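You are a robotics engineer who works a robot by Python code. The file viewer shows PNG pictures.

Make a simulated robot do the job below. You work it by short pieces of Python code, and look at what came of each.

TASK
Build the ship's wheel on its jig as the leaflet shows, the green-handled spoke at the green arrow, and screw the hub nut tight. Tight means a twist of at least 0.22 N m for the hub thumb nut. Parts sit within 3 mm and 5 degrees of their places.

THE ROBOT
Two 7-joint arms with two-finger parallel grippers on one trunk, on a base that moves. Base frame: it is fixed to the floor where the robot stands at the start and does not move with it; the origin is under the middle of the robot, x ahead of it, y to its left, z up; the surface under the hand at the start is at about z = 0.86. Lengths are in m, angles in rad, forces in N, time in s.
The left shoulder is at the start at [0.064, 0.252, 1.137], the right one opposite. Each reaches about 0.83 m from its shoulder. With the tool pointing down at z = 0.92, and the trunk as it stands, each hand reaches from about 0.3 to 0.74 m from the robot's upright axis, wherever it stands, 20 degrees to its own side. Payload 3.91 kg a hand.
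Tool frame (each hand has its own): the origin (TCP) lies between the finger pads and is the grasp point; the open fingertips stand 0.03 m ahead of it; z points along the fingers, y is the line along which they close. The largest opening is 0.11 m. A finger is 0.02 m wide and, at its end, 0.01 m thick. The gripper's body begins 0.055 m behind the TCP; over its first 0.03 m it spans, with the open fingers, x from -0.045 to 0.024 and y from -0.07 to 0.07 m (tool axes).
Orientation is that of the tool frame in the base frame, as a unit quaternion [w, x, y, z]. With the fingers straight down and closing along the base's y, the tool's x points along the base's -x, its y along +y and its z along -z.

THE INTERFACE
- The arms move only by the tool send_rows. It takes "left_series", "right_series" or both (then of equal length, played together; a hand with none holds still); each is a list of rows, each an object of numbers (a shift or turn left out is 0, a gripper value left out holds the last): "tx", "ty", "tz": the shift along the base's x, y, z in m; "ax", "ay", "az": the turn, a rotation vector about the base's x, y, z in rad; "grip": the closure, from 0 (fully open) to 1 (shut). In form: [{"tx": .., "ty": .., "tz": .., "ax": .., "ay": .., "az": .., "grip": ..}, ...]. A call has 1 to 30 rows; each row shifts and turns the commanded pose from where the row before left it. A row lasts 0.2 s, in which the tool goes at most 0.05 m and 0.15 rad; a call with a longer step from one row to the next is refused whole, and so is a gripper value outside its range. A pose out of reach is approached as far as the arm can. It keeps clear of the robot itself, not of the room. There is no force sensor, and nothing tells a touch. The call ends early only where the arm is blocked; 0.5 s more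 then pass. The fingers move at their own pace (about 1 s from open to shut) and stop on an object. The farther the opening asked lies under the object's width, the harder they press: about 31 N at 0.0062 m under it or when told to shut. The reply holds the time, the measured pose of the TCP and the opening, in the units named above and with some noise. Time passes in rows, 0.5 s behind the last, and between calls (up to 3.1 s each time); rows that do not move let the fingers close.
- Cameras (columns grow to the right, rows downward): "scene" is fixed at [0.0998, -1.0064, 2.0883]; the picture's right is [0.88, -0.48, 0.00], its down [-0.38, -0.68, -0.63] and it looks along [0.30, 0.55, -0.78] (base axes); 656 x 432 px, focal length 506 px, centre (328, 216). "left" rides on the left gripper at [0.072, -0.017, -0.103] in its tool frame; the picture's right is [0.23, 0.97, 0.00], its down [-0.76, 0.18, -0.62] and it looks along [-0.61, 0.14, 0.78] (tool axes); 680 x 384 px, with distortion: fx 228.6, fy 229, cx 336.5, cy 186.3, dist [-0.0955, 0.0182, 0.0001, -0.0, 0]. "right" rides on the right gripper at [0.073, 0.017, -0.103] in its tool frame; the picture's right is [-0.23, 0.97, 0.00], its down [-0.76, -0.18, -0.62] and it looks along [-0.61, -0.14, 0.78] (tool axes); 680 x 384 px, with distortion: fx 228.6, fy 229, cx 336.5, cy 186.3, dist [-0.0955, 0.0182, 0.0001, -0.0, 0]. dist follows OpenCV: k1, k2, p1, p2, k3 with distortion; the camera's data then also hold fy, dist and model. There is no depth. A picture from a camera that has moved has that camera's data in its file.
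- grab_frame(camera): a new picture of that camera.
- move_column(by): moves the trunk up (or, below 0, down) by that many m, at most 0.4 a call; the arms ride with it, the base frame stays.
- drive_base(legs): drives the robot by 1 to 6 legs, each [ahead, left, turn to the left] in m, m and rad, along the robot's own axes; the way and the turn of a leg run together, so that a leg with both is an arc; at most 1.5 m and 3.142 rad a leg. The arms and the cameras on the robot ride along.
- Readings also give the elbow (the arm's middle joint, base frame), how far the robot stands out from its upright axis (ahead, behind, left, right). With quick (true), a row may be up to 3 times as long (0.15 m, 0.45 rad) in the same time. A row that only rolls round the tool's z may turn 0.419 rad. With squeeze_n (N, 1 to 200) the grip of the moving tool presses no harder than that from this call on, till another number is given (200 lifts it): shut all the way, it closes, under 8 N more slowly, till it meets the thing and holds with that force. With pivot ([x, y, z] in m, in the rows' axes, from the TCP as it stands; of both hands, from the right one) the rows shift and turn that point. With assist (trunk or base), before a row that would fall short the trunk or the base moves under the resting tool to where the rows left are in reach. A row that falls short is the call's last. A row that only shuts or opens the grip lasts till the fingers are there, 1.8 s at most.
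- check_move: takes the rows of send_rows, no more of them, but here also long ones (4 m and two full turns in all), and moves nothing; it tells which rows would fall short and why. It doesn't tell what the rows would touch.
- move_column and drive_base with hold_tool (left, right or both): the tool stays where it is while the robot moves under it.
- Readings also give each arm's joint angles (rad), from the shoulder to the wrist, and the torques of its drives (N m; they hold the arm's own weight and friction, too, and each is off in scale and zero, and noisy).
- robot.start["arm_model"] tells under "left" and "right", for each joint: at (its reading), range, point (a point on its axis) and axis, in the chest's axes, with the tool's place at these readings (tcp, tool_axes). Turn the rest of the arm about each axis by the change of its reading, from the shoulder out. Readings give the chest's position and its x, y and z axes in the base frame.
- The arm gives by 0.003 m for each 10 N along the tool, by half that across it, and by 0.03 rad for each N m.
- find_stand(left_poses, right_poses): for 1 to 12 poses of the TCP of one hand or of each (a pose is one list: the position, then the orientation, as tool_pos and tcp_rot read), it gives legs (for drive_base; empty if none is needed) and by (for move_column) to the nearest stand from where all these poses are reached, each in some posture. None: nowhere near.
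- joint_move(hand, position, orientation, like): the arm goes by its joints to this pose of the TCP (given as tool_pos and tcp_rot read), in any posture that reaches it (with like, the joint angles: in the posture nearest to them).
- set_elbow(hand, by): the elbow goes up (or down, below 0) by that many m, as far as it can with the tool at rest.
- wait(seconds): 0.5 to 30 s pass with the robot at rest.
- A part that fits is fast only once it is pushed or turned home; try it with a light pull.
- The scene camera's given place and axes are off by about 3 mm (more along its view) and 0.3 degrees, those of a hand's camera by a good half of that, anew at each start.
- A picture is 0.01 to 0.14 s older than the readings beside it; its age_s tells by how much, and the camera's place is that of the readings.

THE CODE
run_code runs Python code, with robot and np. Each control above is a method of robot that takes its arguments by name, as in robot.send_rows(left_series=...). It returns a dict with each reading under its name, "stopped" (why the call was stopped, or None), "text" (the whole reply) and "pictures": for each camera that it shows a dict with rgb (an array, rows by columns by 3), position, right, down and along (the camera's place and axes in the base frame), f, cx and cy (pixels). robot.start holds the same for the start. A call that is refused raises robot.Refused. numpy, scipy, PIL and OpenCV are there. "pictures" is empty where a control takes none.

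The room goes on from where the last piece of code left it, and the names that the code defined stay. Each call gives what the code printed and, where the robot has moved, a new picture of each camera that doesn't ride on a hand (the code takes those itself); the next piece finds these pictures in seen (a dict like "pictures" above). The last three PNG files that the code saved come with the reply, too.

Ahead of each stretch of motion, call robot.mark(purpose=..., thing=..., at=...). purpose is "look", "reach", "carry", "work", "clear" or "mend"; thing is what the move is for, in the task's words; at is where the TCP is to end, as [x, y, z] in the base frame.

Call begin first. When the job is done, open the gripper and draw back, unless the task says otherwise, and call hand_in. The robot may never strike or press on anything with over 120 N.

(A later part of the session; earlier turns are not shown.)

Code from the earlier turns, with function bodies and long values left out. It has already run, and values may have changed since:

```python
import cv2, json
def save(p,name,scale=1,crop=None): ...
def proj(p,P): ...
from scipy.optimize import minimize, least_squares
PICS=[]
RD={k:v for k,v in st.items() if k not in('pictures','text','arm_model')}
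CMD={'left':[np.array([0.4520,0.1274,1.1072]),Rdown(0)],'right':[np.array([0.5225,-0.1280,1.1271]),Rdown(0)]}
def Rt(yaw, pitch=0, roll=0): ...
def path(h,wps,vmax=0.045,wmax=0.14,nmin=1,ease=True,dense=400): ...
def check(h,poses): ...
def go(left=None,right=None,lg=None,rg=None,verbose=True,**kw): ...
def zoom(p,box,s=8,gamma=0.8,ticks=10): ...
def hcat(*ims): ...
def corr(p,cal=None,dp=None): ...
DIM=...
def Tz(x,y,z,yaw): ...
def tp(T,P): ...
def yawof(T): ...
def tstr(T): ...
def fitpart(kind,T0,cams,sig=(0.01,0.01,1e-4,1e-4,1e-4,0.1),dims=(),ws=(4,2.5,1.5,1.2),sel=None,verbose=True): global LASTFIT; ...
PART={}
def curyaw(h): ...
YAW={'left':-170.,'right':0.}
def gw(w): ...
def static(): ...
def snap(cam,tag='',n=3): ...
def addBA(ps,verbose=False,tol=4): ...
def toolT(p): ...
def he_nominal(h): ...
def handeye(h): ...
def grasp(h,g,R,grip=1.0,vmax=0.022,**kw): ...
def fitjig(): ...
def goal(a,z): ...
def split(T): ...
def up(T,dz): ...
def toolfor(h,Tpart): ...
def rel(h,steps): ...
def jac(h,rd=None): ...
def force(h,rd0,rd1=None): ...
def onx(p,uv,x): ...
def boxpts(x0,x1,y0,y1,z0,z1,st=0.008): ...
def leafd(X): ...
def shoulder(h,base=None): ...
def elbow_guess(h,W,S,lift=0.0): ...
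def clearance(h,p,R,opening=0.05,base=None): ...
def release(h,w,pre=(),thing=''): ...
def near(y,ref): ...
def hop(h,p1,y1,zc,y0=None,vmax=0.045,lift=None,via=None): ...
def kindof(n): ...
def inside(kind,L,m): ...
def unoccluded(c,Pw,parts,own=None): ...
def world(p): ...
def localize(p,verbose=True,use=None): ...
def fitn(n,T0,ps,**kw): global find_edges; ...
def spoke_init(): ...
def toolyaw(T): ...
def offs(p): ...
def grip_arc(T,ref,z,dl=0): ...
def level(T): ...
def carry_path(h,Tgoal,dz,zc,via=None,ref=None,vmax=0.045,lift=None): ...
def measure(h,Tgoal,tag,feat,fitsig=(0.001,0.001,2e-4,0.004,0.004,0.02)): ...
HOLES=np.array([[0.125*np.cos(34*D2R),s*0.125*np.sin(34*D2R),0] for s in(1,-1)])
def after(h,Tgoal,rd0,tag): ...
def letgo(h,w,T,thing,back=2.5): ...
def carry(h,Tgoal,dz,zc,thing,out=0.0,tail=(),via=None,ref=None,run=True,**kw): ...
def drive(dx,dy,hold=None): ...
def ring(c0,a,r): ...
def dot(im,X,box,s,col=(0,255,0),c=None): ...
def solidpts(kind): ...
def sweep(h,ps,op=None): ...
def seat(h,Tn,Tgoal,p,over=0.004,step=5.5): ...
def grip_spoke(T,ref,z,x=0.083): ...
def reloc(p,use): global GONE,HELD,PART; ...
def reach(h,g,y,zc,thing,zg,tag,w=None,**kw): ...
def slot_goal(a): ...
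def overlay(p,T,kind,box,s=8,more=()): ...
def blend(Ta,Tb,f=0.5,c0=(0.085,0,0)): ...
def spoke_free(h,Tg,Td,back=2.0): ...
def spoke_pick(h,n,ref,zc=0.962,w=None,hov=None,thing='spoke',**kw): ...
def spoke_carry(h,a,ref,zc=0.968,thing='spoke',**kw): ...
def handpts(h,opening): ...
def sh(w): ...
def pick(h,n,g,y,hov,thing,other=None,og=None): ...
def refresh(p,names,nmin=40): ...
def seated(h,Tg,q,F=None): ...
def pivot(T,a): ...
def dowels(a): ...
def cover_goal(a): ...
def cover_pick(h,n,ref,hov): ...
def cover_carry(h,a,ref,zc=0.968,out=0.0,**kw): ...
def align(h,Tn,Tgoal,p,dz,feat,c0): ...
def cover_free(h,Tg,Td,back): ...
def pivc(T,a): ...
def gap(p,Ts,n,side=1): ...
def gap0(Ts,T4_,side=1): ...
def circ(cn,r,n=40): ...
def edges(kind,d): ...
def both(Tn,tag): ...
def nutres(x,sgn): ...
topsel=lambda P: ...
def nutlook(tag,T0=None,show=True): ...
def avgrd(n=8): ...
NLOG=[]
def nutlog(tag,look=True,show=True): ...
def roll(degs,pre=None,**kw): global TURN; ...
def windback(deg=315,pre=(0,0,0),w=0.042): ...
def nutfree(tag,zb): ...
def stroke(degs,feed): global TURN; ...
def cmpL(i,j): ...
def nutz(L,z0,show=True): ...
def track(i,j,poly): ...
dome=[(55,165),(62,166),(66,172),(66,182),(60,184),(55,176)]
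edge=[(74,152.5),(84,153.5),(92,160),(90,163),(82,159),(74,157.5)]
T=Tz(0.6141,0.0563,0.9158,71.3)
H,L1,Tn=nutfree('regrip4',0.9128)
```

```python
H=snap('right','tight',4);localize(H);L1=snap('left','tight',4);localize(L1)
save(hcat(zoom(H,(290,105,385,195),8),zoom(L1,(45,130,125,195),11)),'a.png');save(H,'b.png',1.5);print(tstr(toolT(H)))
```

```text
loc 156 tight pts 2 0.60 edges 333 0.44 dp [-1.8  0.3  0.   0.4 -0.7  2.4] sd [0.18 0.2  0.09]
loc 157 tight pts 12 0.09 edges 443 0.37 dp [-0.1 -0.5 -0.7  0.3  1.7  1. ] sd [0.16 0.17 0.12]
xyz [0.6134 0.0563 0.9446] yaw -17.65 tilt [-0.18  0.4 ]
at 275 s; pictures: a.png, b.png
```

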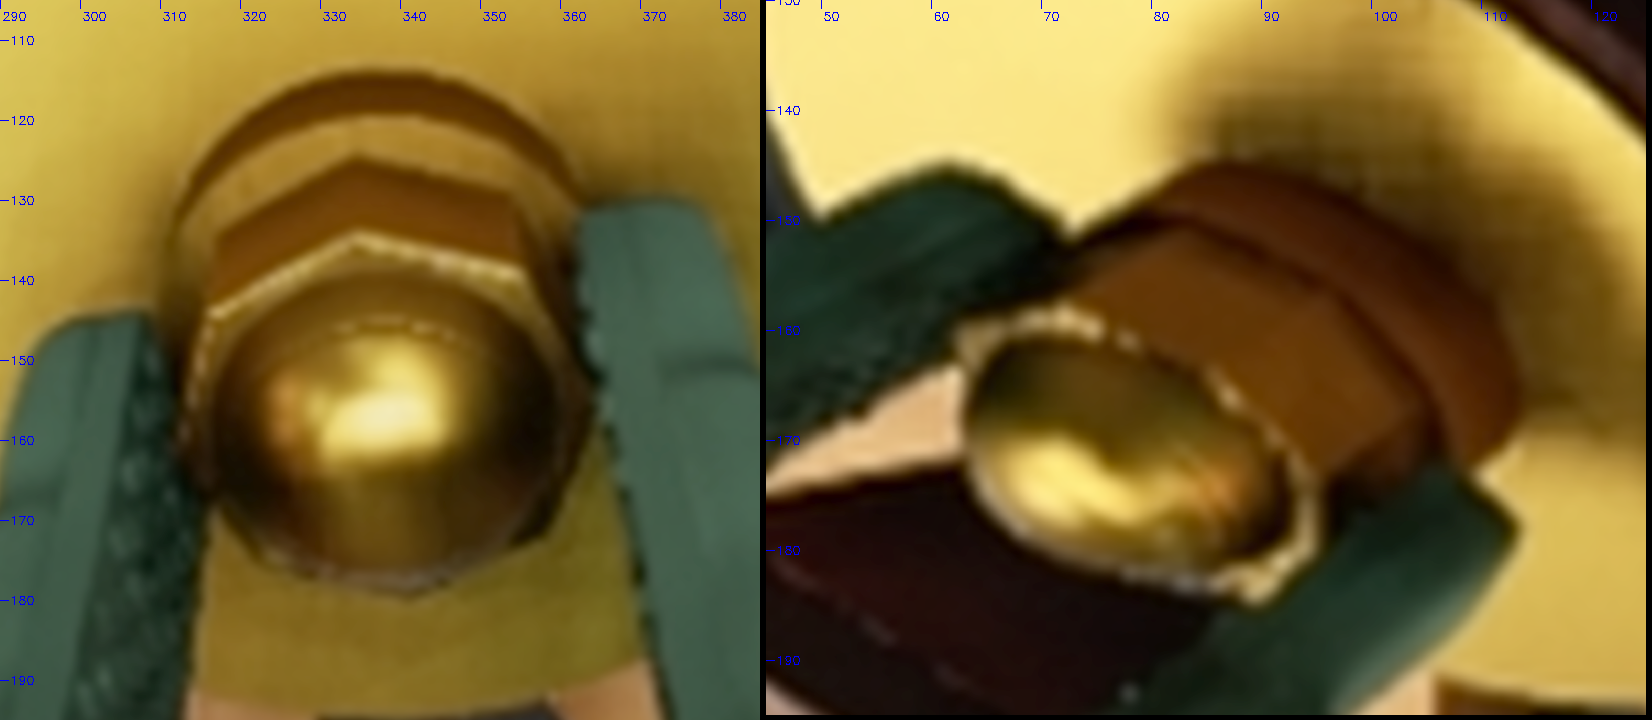

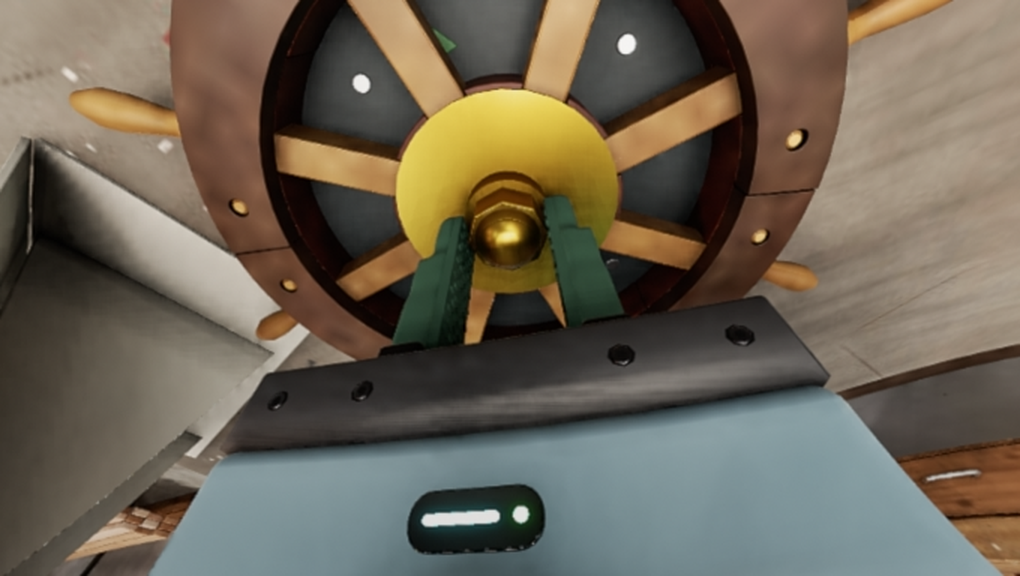

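```python
cH,cL=corr(H),corr(L1)
obsH_t=[(316,144.3),(335,134.3),(355.5,139.3),(340,179.5),(323.5,175)];obsH_b=[(316.8,134.5),(334.6,124.4),(353.6,129.5)]
obsL_t=[(62.3,160),(72,157.8),(85.5,163.3),(89.7,184.8)];obsL_b=[(83,151.0),(95.7,156),(105.3,166.3)]
def res(x,ret=False):
    r=[];a=x[3]+np.arange(8)*np.pi/4
    for c_,Ls,z in((cH,obsH_t,x[2]+x[4]),(cH,obsH_b,x[2]),(cL,obsL_t,x[2]+x[4]),(cL,obsL_b,x[2])):
        U=proj(c_,np.c_[x[0]+0.0167*np.cos(a),x[1]+0.0167*np.sin(a),np.full(8,z)])
        for u in Ls: dd=U-np.array(u);r.append(dd[np.argmin(np.linalg.norm(dd,axis=1))])
    return np.concatenate(r)
o=min((least_squares(res,[0.614,0.056,0.911,a0,0.0136],x_scale=[1e-3,1e-3,1e-3,0.05,1e-3],loss='soft_l1',f_scale=0.4) for a0 in np.arange(0,0.78,0.1)),key=lambda o:o.cost)
print(o.x,np.abs(o.fun).mean())
Tp3=fitn('plate',PART['plate'],[H,L1],sig=(0.002,0.002,1e-3,0.01,0.01,1e-3),ws=(3,2,1.3));print('boss top',Tp3[2,3]+0.0127)
a=o.x[3]+np.arange(8)*np.pi/4;Tq=Tz(o.x[0],o.x[1],o.x[2]-0.0005,np.degrees(o.x[3])+22.5)
Pp=tp(Tp3,edges('plate',DIM['plate'])[0])
save(hcat(overlay(H,Tq,'nut',(290,105,385,195),8,more=[(Pp,(0,0,255))]),overlay(L1,Tq,'nut',(45,130,125,195),11,more=[(Pp,(0,0,255))])),'a.png')
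```

```text
[0.6132 0.0561 0.9121 0.3908 0.0133] 0.5195963748337888
plate xyz [0.6139 0.0558 0.8992] yaw 0.44 tilt [ 0.06 -0.01] n 137 med px 0.22 sd [0.07 0.07 0.09 2.61 2.82 1.  ] 
boss top 0.9119058630474957
at 275 s; pictures: a.png
```

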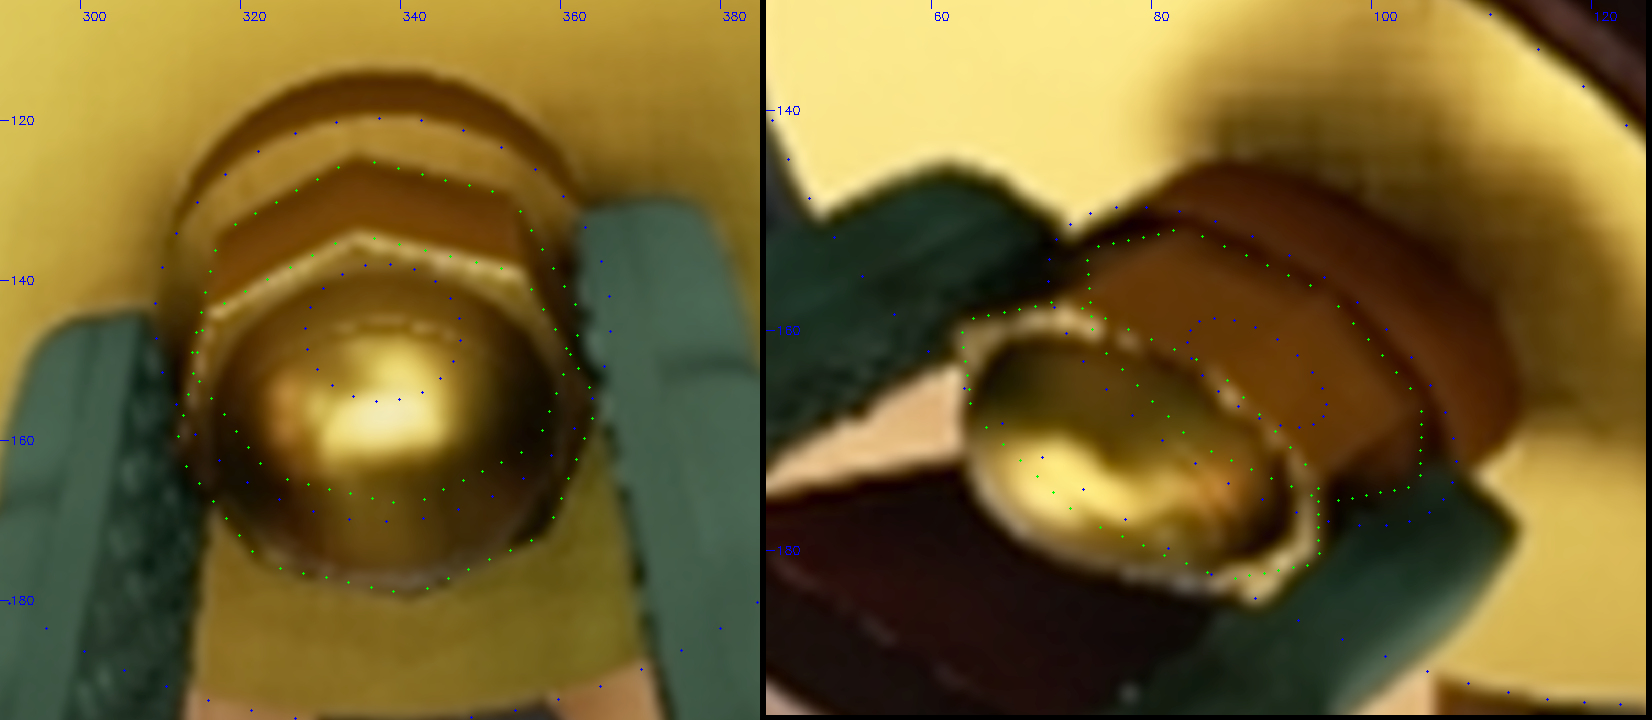

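```python
p0=CMD['right'][0].copy();y_=YAW['right']
robot.mark(purpose='clear',thing='hub nut',at=[0.595,0.025,1.025])
ps=[(p0,Rt(y_))]+path('right',[(p0+[0,0,0.035],Rt(y_)),(np.r_[0.595,0.025,1.025],Rt(y_+8))],vmax=0.03)
print(check('right',ps),min(min(list(clearance('right',a_,b_,0.05).values())[:3]) for a_,b_ in ps))
go(right=ps,rg=[gw(0.05)]);YAW['right']=y_+8
F1=snap('right','final above',4);localize(F1);F2=snap('left','final',4);localize(F2);F3=snap('scene','final',4)
save(F1,'a.png',2);save(F2,'b.png',2);save(zoom(F3,(240,110,385,225),8),'c.png')
```

```text
every row is in reach 0.126
{"right joints allow a turn about the tool's z of": [1.92, -4.014]}
t=276.9 right pos [0.5961 0.0271 1.0278] err mm [1.1 2.1 2.8] rot mrad [10. -1. 12.] open 0.0503 q [2.04, 0.215, -1.304, 1.162, -1.674, 1.81, 1.121] tau [18.42, -0.15, 8.44, 1.89, 0.15, -0.02, -0.01] elb [0.3943, -0.1977, 1.1437] chest [0.044, 0.0964, 1.1451]
loc 158 final above pts 8 0.22 edges 567 0.37 dp [-1.5  0.5 -0.   0.   0.2  2.1] sd [0.2  0.15 0.13]
loc 159 final pts 12 0.09 edges 525 0.42 dp [ 0.  -0.5 -1.2  0.5  2.2  1.6] sd [0.13 0.16 0.12]
at 277 s; pictures: scene, a.png, b.png, c.png
```

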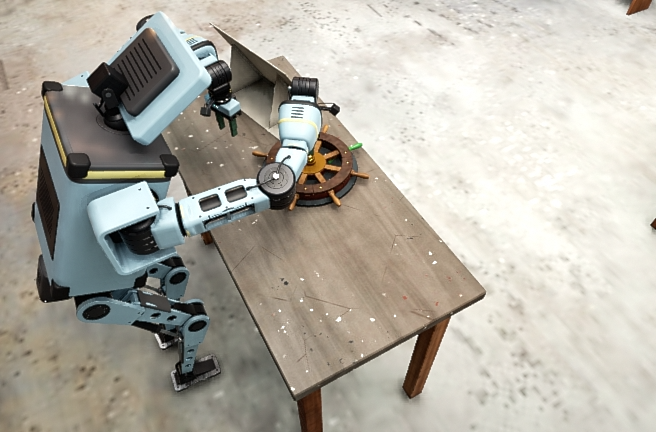

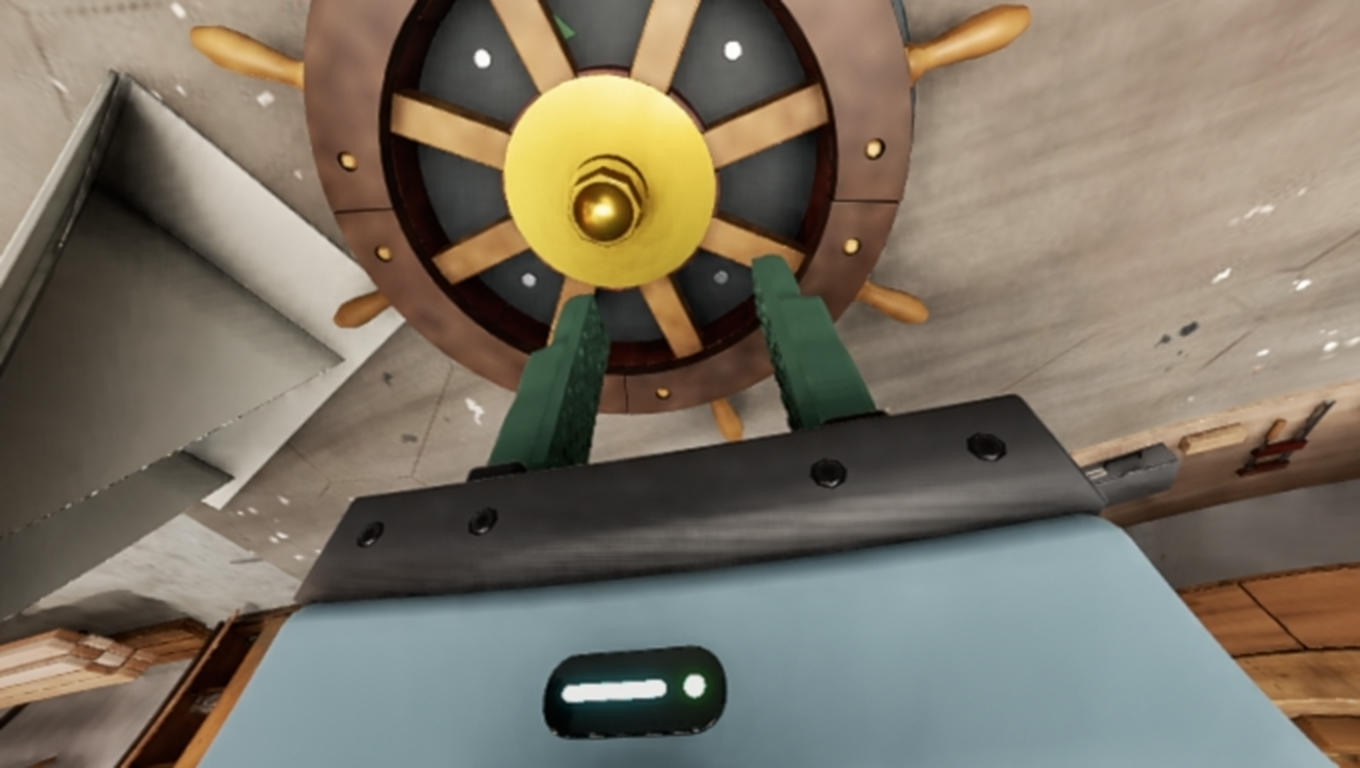

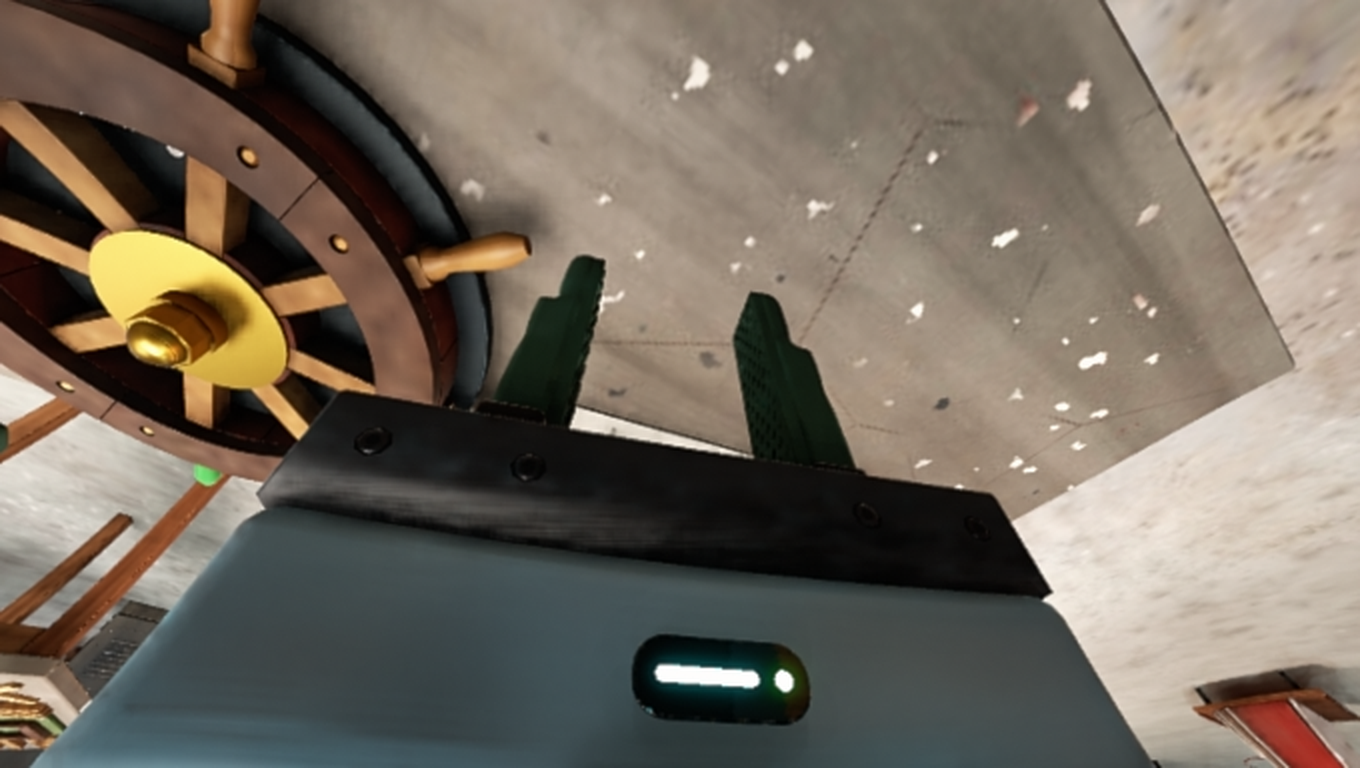

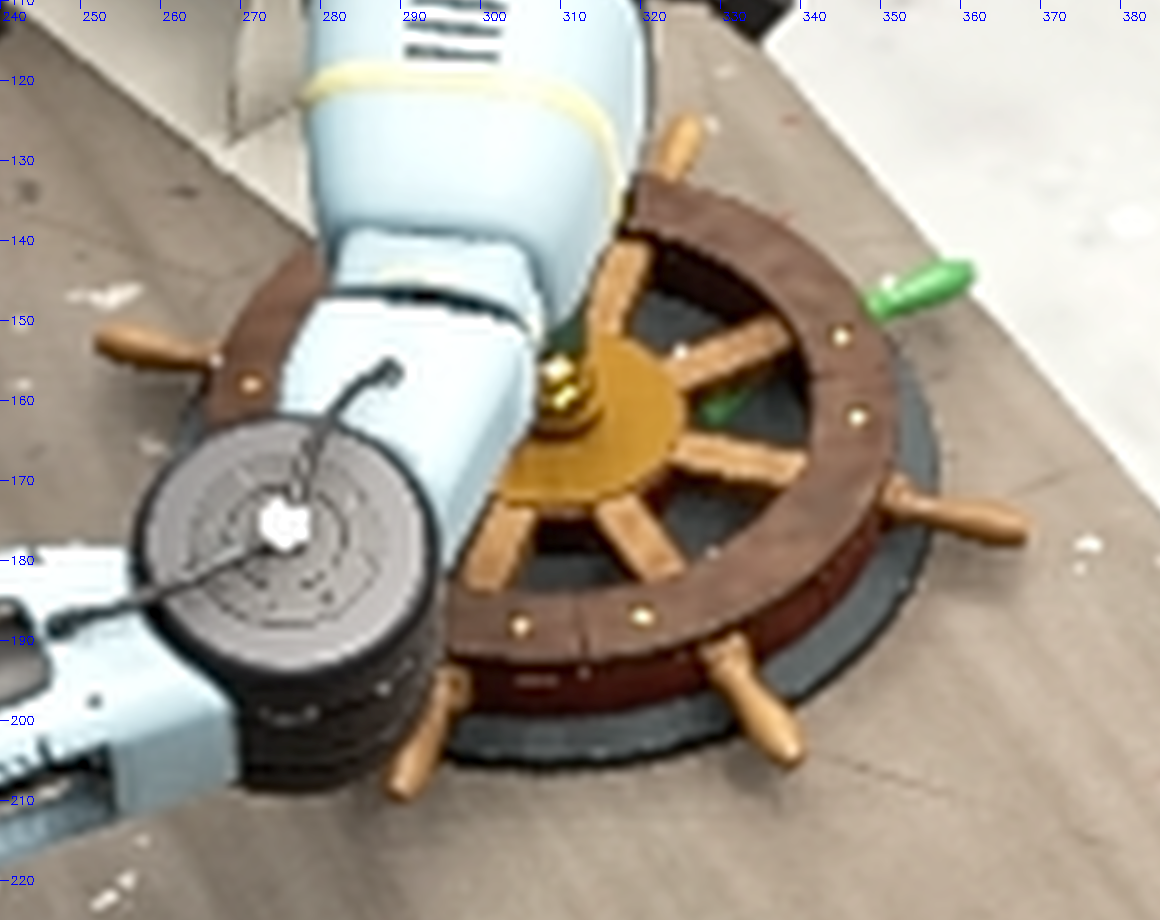

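```python
for p_ in(F1,F2): localize(p_,use=[])
print('left dp earlier',PICS[155]['dp']*1000)
FIN={};use=[F1,F2,F3]
for n in ['plate']+['S%d'%k for k in range(1,9)]+['C1','C2','C3','C4']:
    T=fitn(n,PART[n],use,sig=(0.0015,0.0015,1.5e-3,0.01,0.01,0.015 if n!='plate' else 1e-4),ws=(2.5,1.8,1.3),verbose=False);FIN[n]=T;k=kindof(n)
    yw=yawof(T);nom=0 if k=='plate' else (np.round(yw/45)*45 if k=='spoke' else np.round((yw-22.5)/45)*45+22.5)
    Tnom=Tz(0.6147,0.0557,{'plate':0.898,'spoke':0.880,'cover':0.898}[k],nom);F={'plate':np.array([[0,0,0.]]),'spoke':np.array([[0.06,0,0.018],[0.10,0,0.018]]),'cover':HOLES+[0,0,0.012]}[k]
    print(n,nom,sum(m[2].sum() for m in LASTFIT[2]),'dyaw %.2f'%(yw-nom),((tp(T,F)-tp(Tnom,F))*1000).round(1).tolist(),tstr(T).split('tilt')[1])
box=(20,100,160,210);za=zoom(PICS[155],box,6);zb_=zoom(F2,box,6);save(hcat(za,zb_),'a.png')
```

```text
loc 158 final above pts 8 0.10 edges 0 0.00 dp [-0.9 -0.2 -0.2  0.4  0.7  0.7] sd [0.25 0.23 0.24]
loc 159 final pts 12 0.05 edges 0 0.00 dp [-0.5 -0.4 -1.5  0.7  0.6  0.9] sd [0.25 0.2  0.19]
left dp earlier [-0.2503 -0.4955 -1.1002  1.0239  1.0048  0.9816]
plate 0 260 dyaw 0.44 [[0.5, -0.3, 0.3]]  [-0.38  0.14]
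S1 90.0 57 dyaw 0.09 [[0.8, 0.0, -0.5], [0.7, 0.0, -0.5]]  [0.04 0.05]
S2 135.0 58 dyaw 0.07 [[0.8, 0.7, -0.3], [0.8, 0.7, -0.5]]  [-0.2   0.23]
S3 -180.0 87 dyaw 0.23 [[0.0, 1.2, -0.3], [0.0, 1.1, -0.5]]  [-0.29 -0.02]
S4 -135.0 90 dyaw 0.41 [[-0.5, 1.2, -0.4], [-0.3, 1.0, -0.5]]  [-0.84  0.5 ]
S5 -90.0 96 dyaw 0.12 [[-1.2, 0.5, -0.3], [-1.1, 0.5, -0.3]]  [-0.59  0.07]
S6 -45.0 85 dyaw 0.15 [[-2.4, 0.7, -0.3], [-2.3, 0.8, -0.3]]  [-0.2  -0.16]
S7 0.0 89 dyaw 0.10 [[-0.4, -1.1, -0.1], [-0.4, -1.0, -0.3]]  [ 0.23 -0.1 ]
S8 45.0 71 dyaw 0.22 [[0.5, -0.8, -0.0], [0.4, -0.7, 0.0]]  [-0.08 -0.01]
C1 112.5 258 dyaw 0.16 [[-0.5, -1.1, -0.4], [-0.7, -0.7, -0.0]]  [-0.22  0.07]
C2 -157.5 281 dyaw -0.10 [[0.4, 0.5, -0.4], [0.6, 0.6, -0.6]]  [-0.5  -0.12]
C3 -67.5 244 dyaw 0.01 [[-1.3, -0.1, 0.2], [-1.3, -0.2, -0.8]]  [-0.52  0.17]
C4 22.5 235 dyaw -0.60 [[-0.3, -0.4, -0.3], [-1.6, -0.9, 0.3]]  [-0.88 -0.06]
at 277 s; pictures: a.png
```

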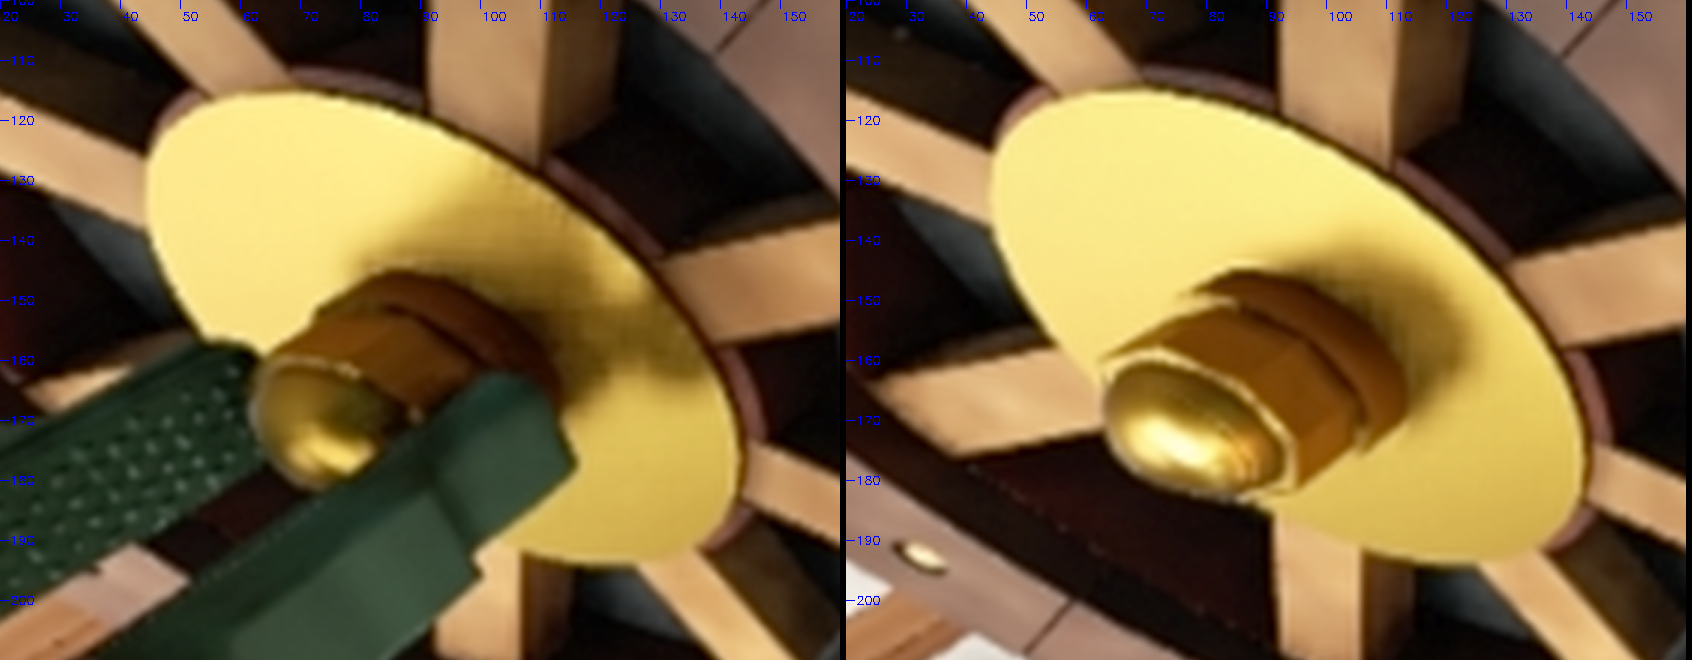

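```python
for n in ['S%d'%k for k in range(1,9)]:
    T=PART[n];X=tp(T,np.array([[0.04,0,0],[0.125,0,0]]));print(n,'earlier fit radii',(np.linalg.norm(X[:,:2]-[0.6147,0.0557],axis=1)*1000).round(1))
for i in (107,112,115,120,124):
    T=fitn('S6',PART['S6'],[PICS[i]],sig=(0.002,0.002,2e-4,1e-3,1e-3,0.015),ws=(2.5,1.8,1.3),verbose=False);print(i,(np.linalg.norm(tp(T,np.array([[0.04,0,0]]))[:,:2]-[0.6147,0.0557],axis=1)*1000).round(1))
Pp=tp(FIN['plate'],edges('plate',DIM['plate'])[0]);ims=[]
for zb in(FIN['plate'][2,3]+0.0127,):
    Tq=Tz(0.6141,0.0560,zb,np.degrees(o.x[3])+22.5+0.8);u=proj(corr(F1),np.array([[0.614,0.056,0.918]]))[0].round().astype(int)
    ims.append(hcat(overlay(F1,Tq,'nut',(u[0]-32,u[1]-30,u[0]+32,u[1]+30),12,more=[(Pp,(0,0,255))]),overlay(F2,Tq,'nut',(52,135,120,195),12,more=[(Pp,(0,0,255))])))
save(ims[0],'a.png')
```

```text
S1 earlier fit radii [ 40. 125.]
S2 earlier fit radii [ 40.2 125.2]
S3 earlier fit radii [ 40.1 125. ]
S4 earlier fit radii [ 39.6 124.6]
S5 earlier fit radii [ 39.6 124.6]
S6 earlier fit radii [ 39.4 124.4]
S7 earlier fit radii [ 39.5 124.5]
S8 earlier fit radii [ 39.8 124.8]
107 [39.5]
112 [39.4]
115 [39.4]
120 [39.4]
124 [39.4]
at 277 s; pictures: a.png
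```

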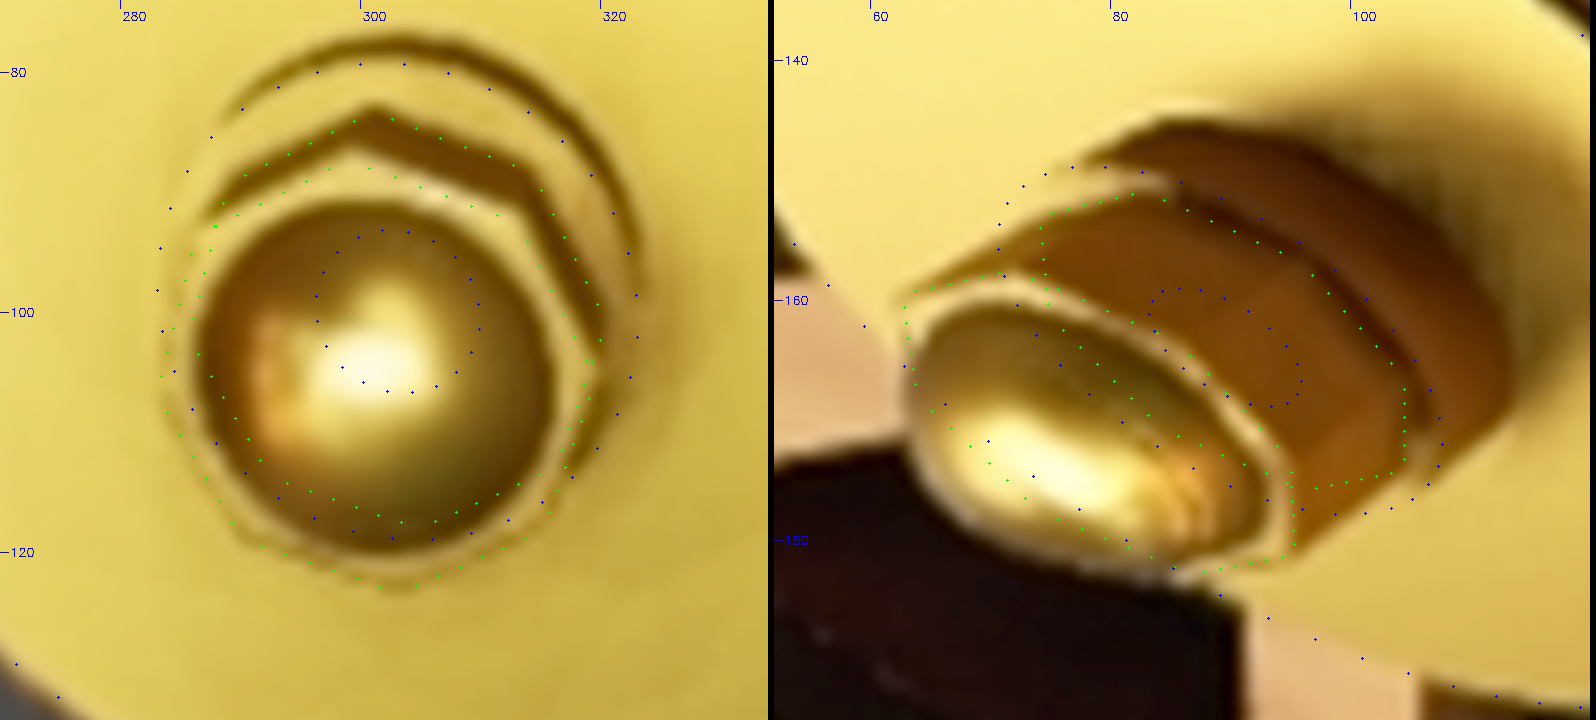

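```python
pe=np.array([0.46,-0.16,1.04])
ps=path('right',[(pe,Rt(YAW['right']+25))]);t=check('right',ps);print(t);assert 'every row' in t
robot.mark(purpose='clear',thing='hub nut',at=pe.tolist());go(right=ps);YAW['right']+=25
F3=snap('scene','end',4);save(zoom(F3,(195,15,400,230),5),'c.png')
s0=[p_ for p_ in PICS if p_['cam']=='scene'][0];save(zoom(s0,(195,15,400,230),4),'d.png')
```

```text
every row is in reach
{"right joints allow a turn about the tool's z of": [2.094, -3.665]}
t=278.8 right pos [ 0.4612 -0.1586  1.0406] err mm [1.2 1.4 0.6] rot mrad [ 3.  6. 10.] open 0.0503 q [2.053, 0.918, -1.314, 1.951, -1.447, 1.82, 0.799] tau [13.06, -0.14, 8.7, -0.53, 0.07, 0.03, 0.09] elb [0.2893, -0.4023, 1.1528] chest [0.0449, 0.0957, 1.1482]
at 279 s; pictures: scene, c.png, d.png
```

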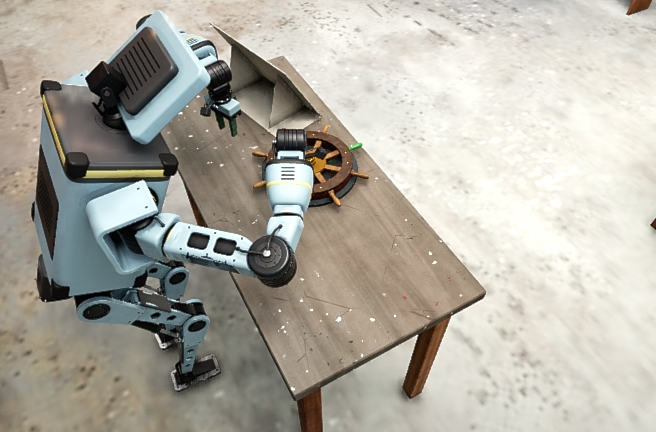

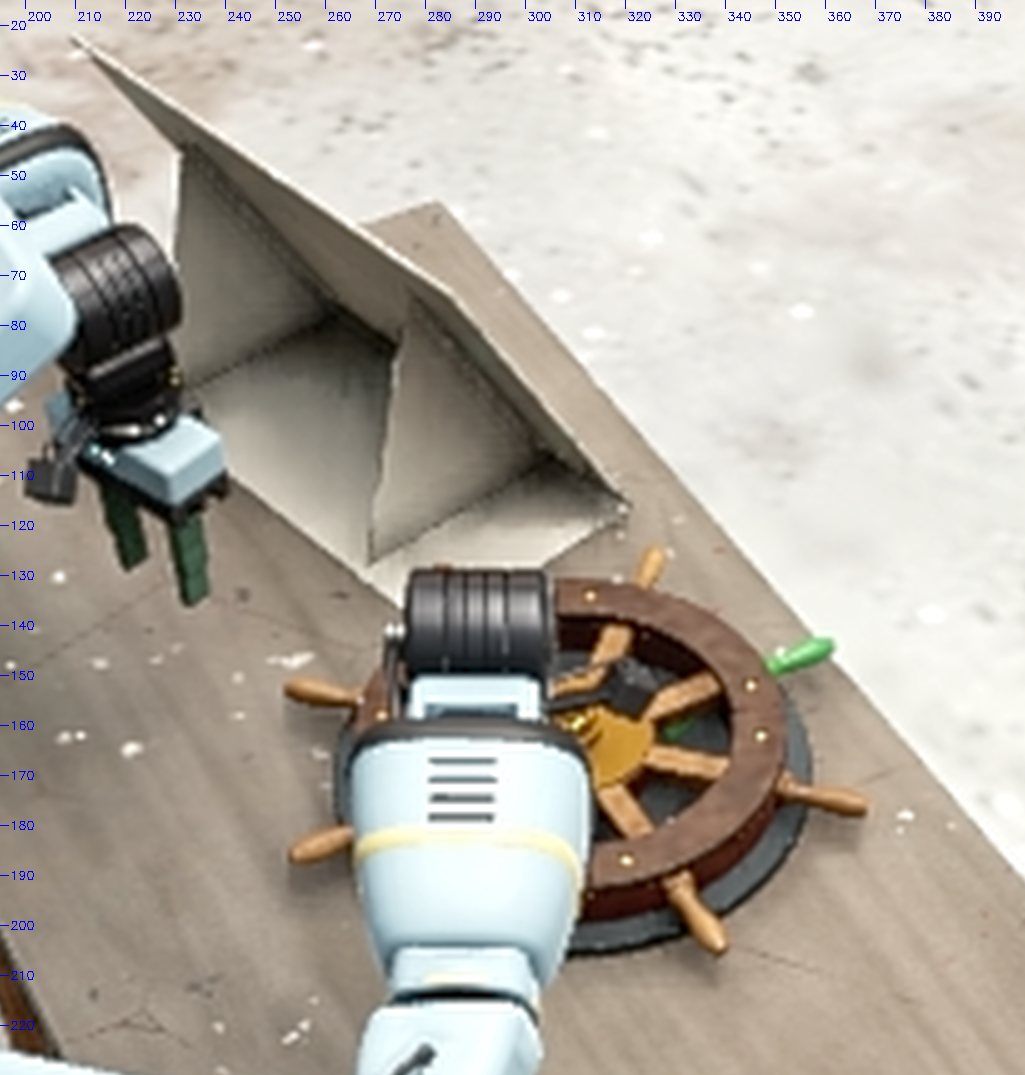

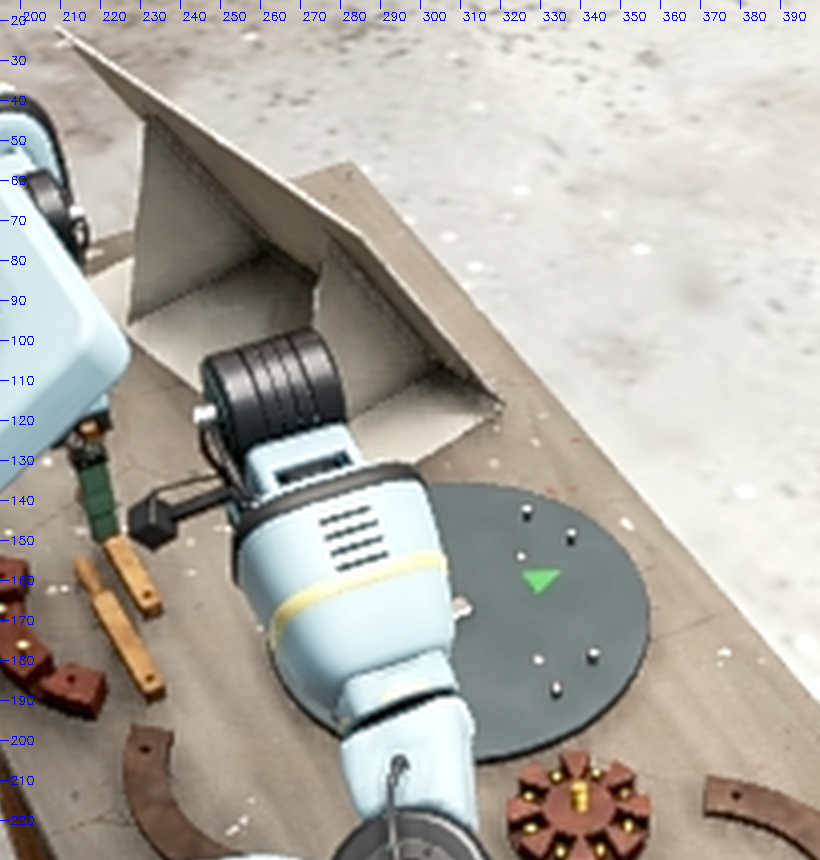

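Request:
hand_in()

```text
Handed in.
```

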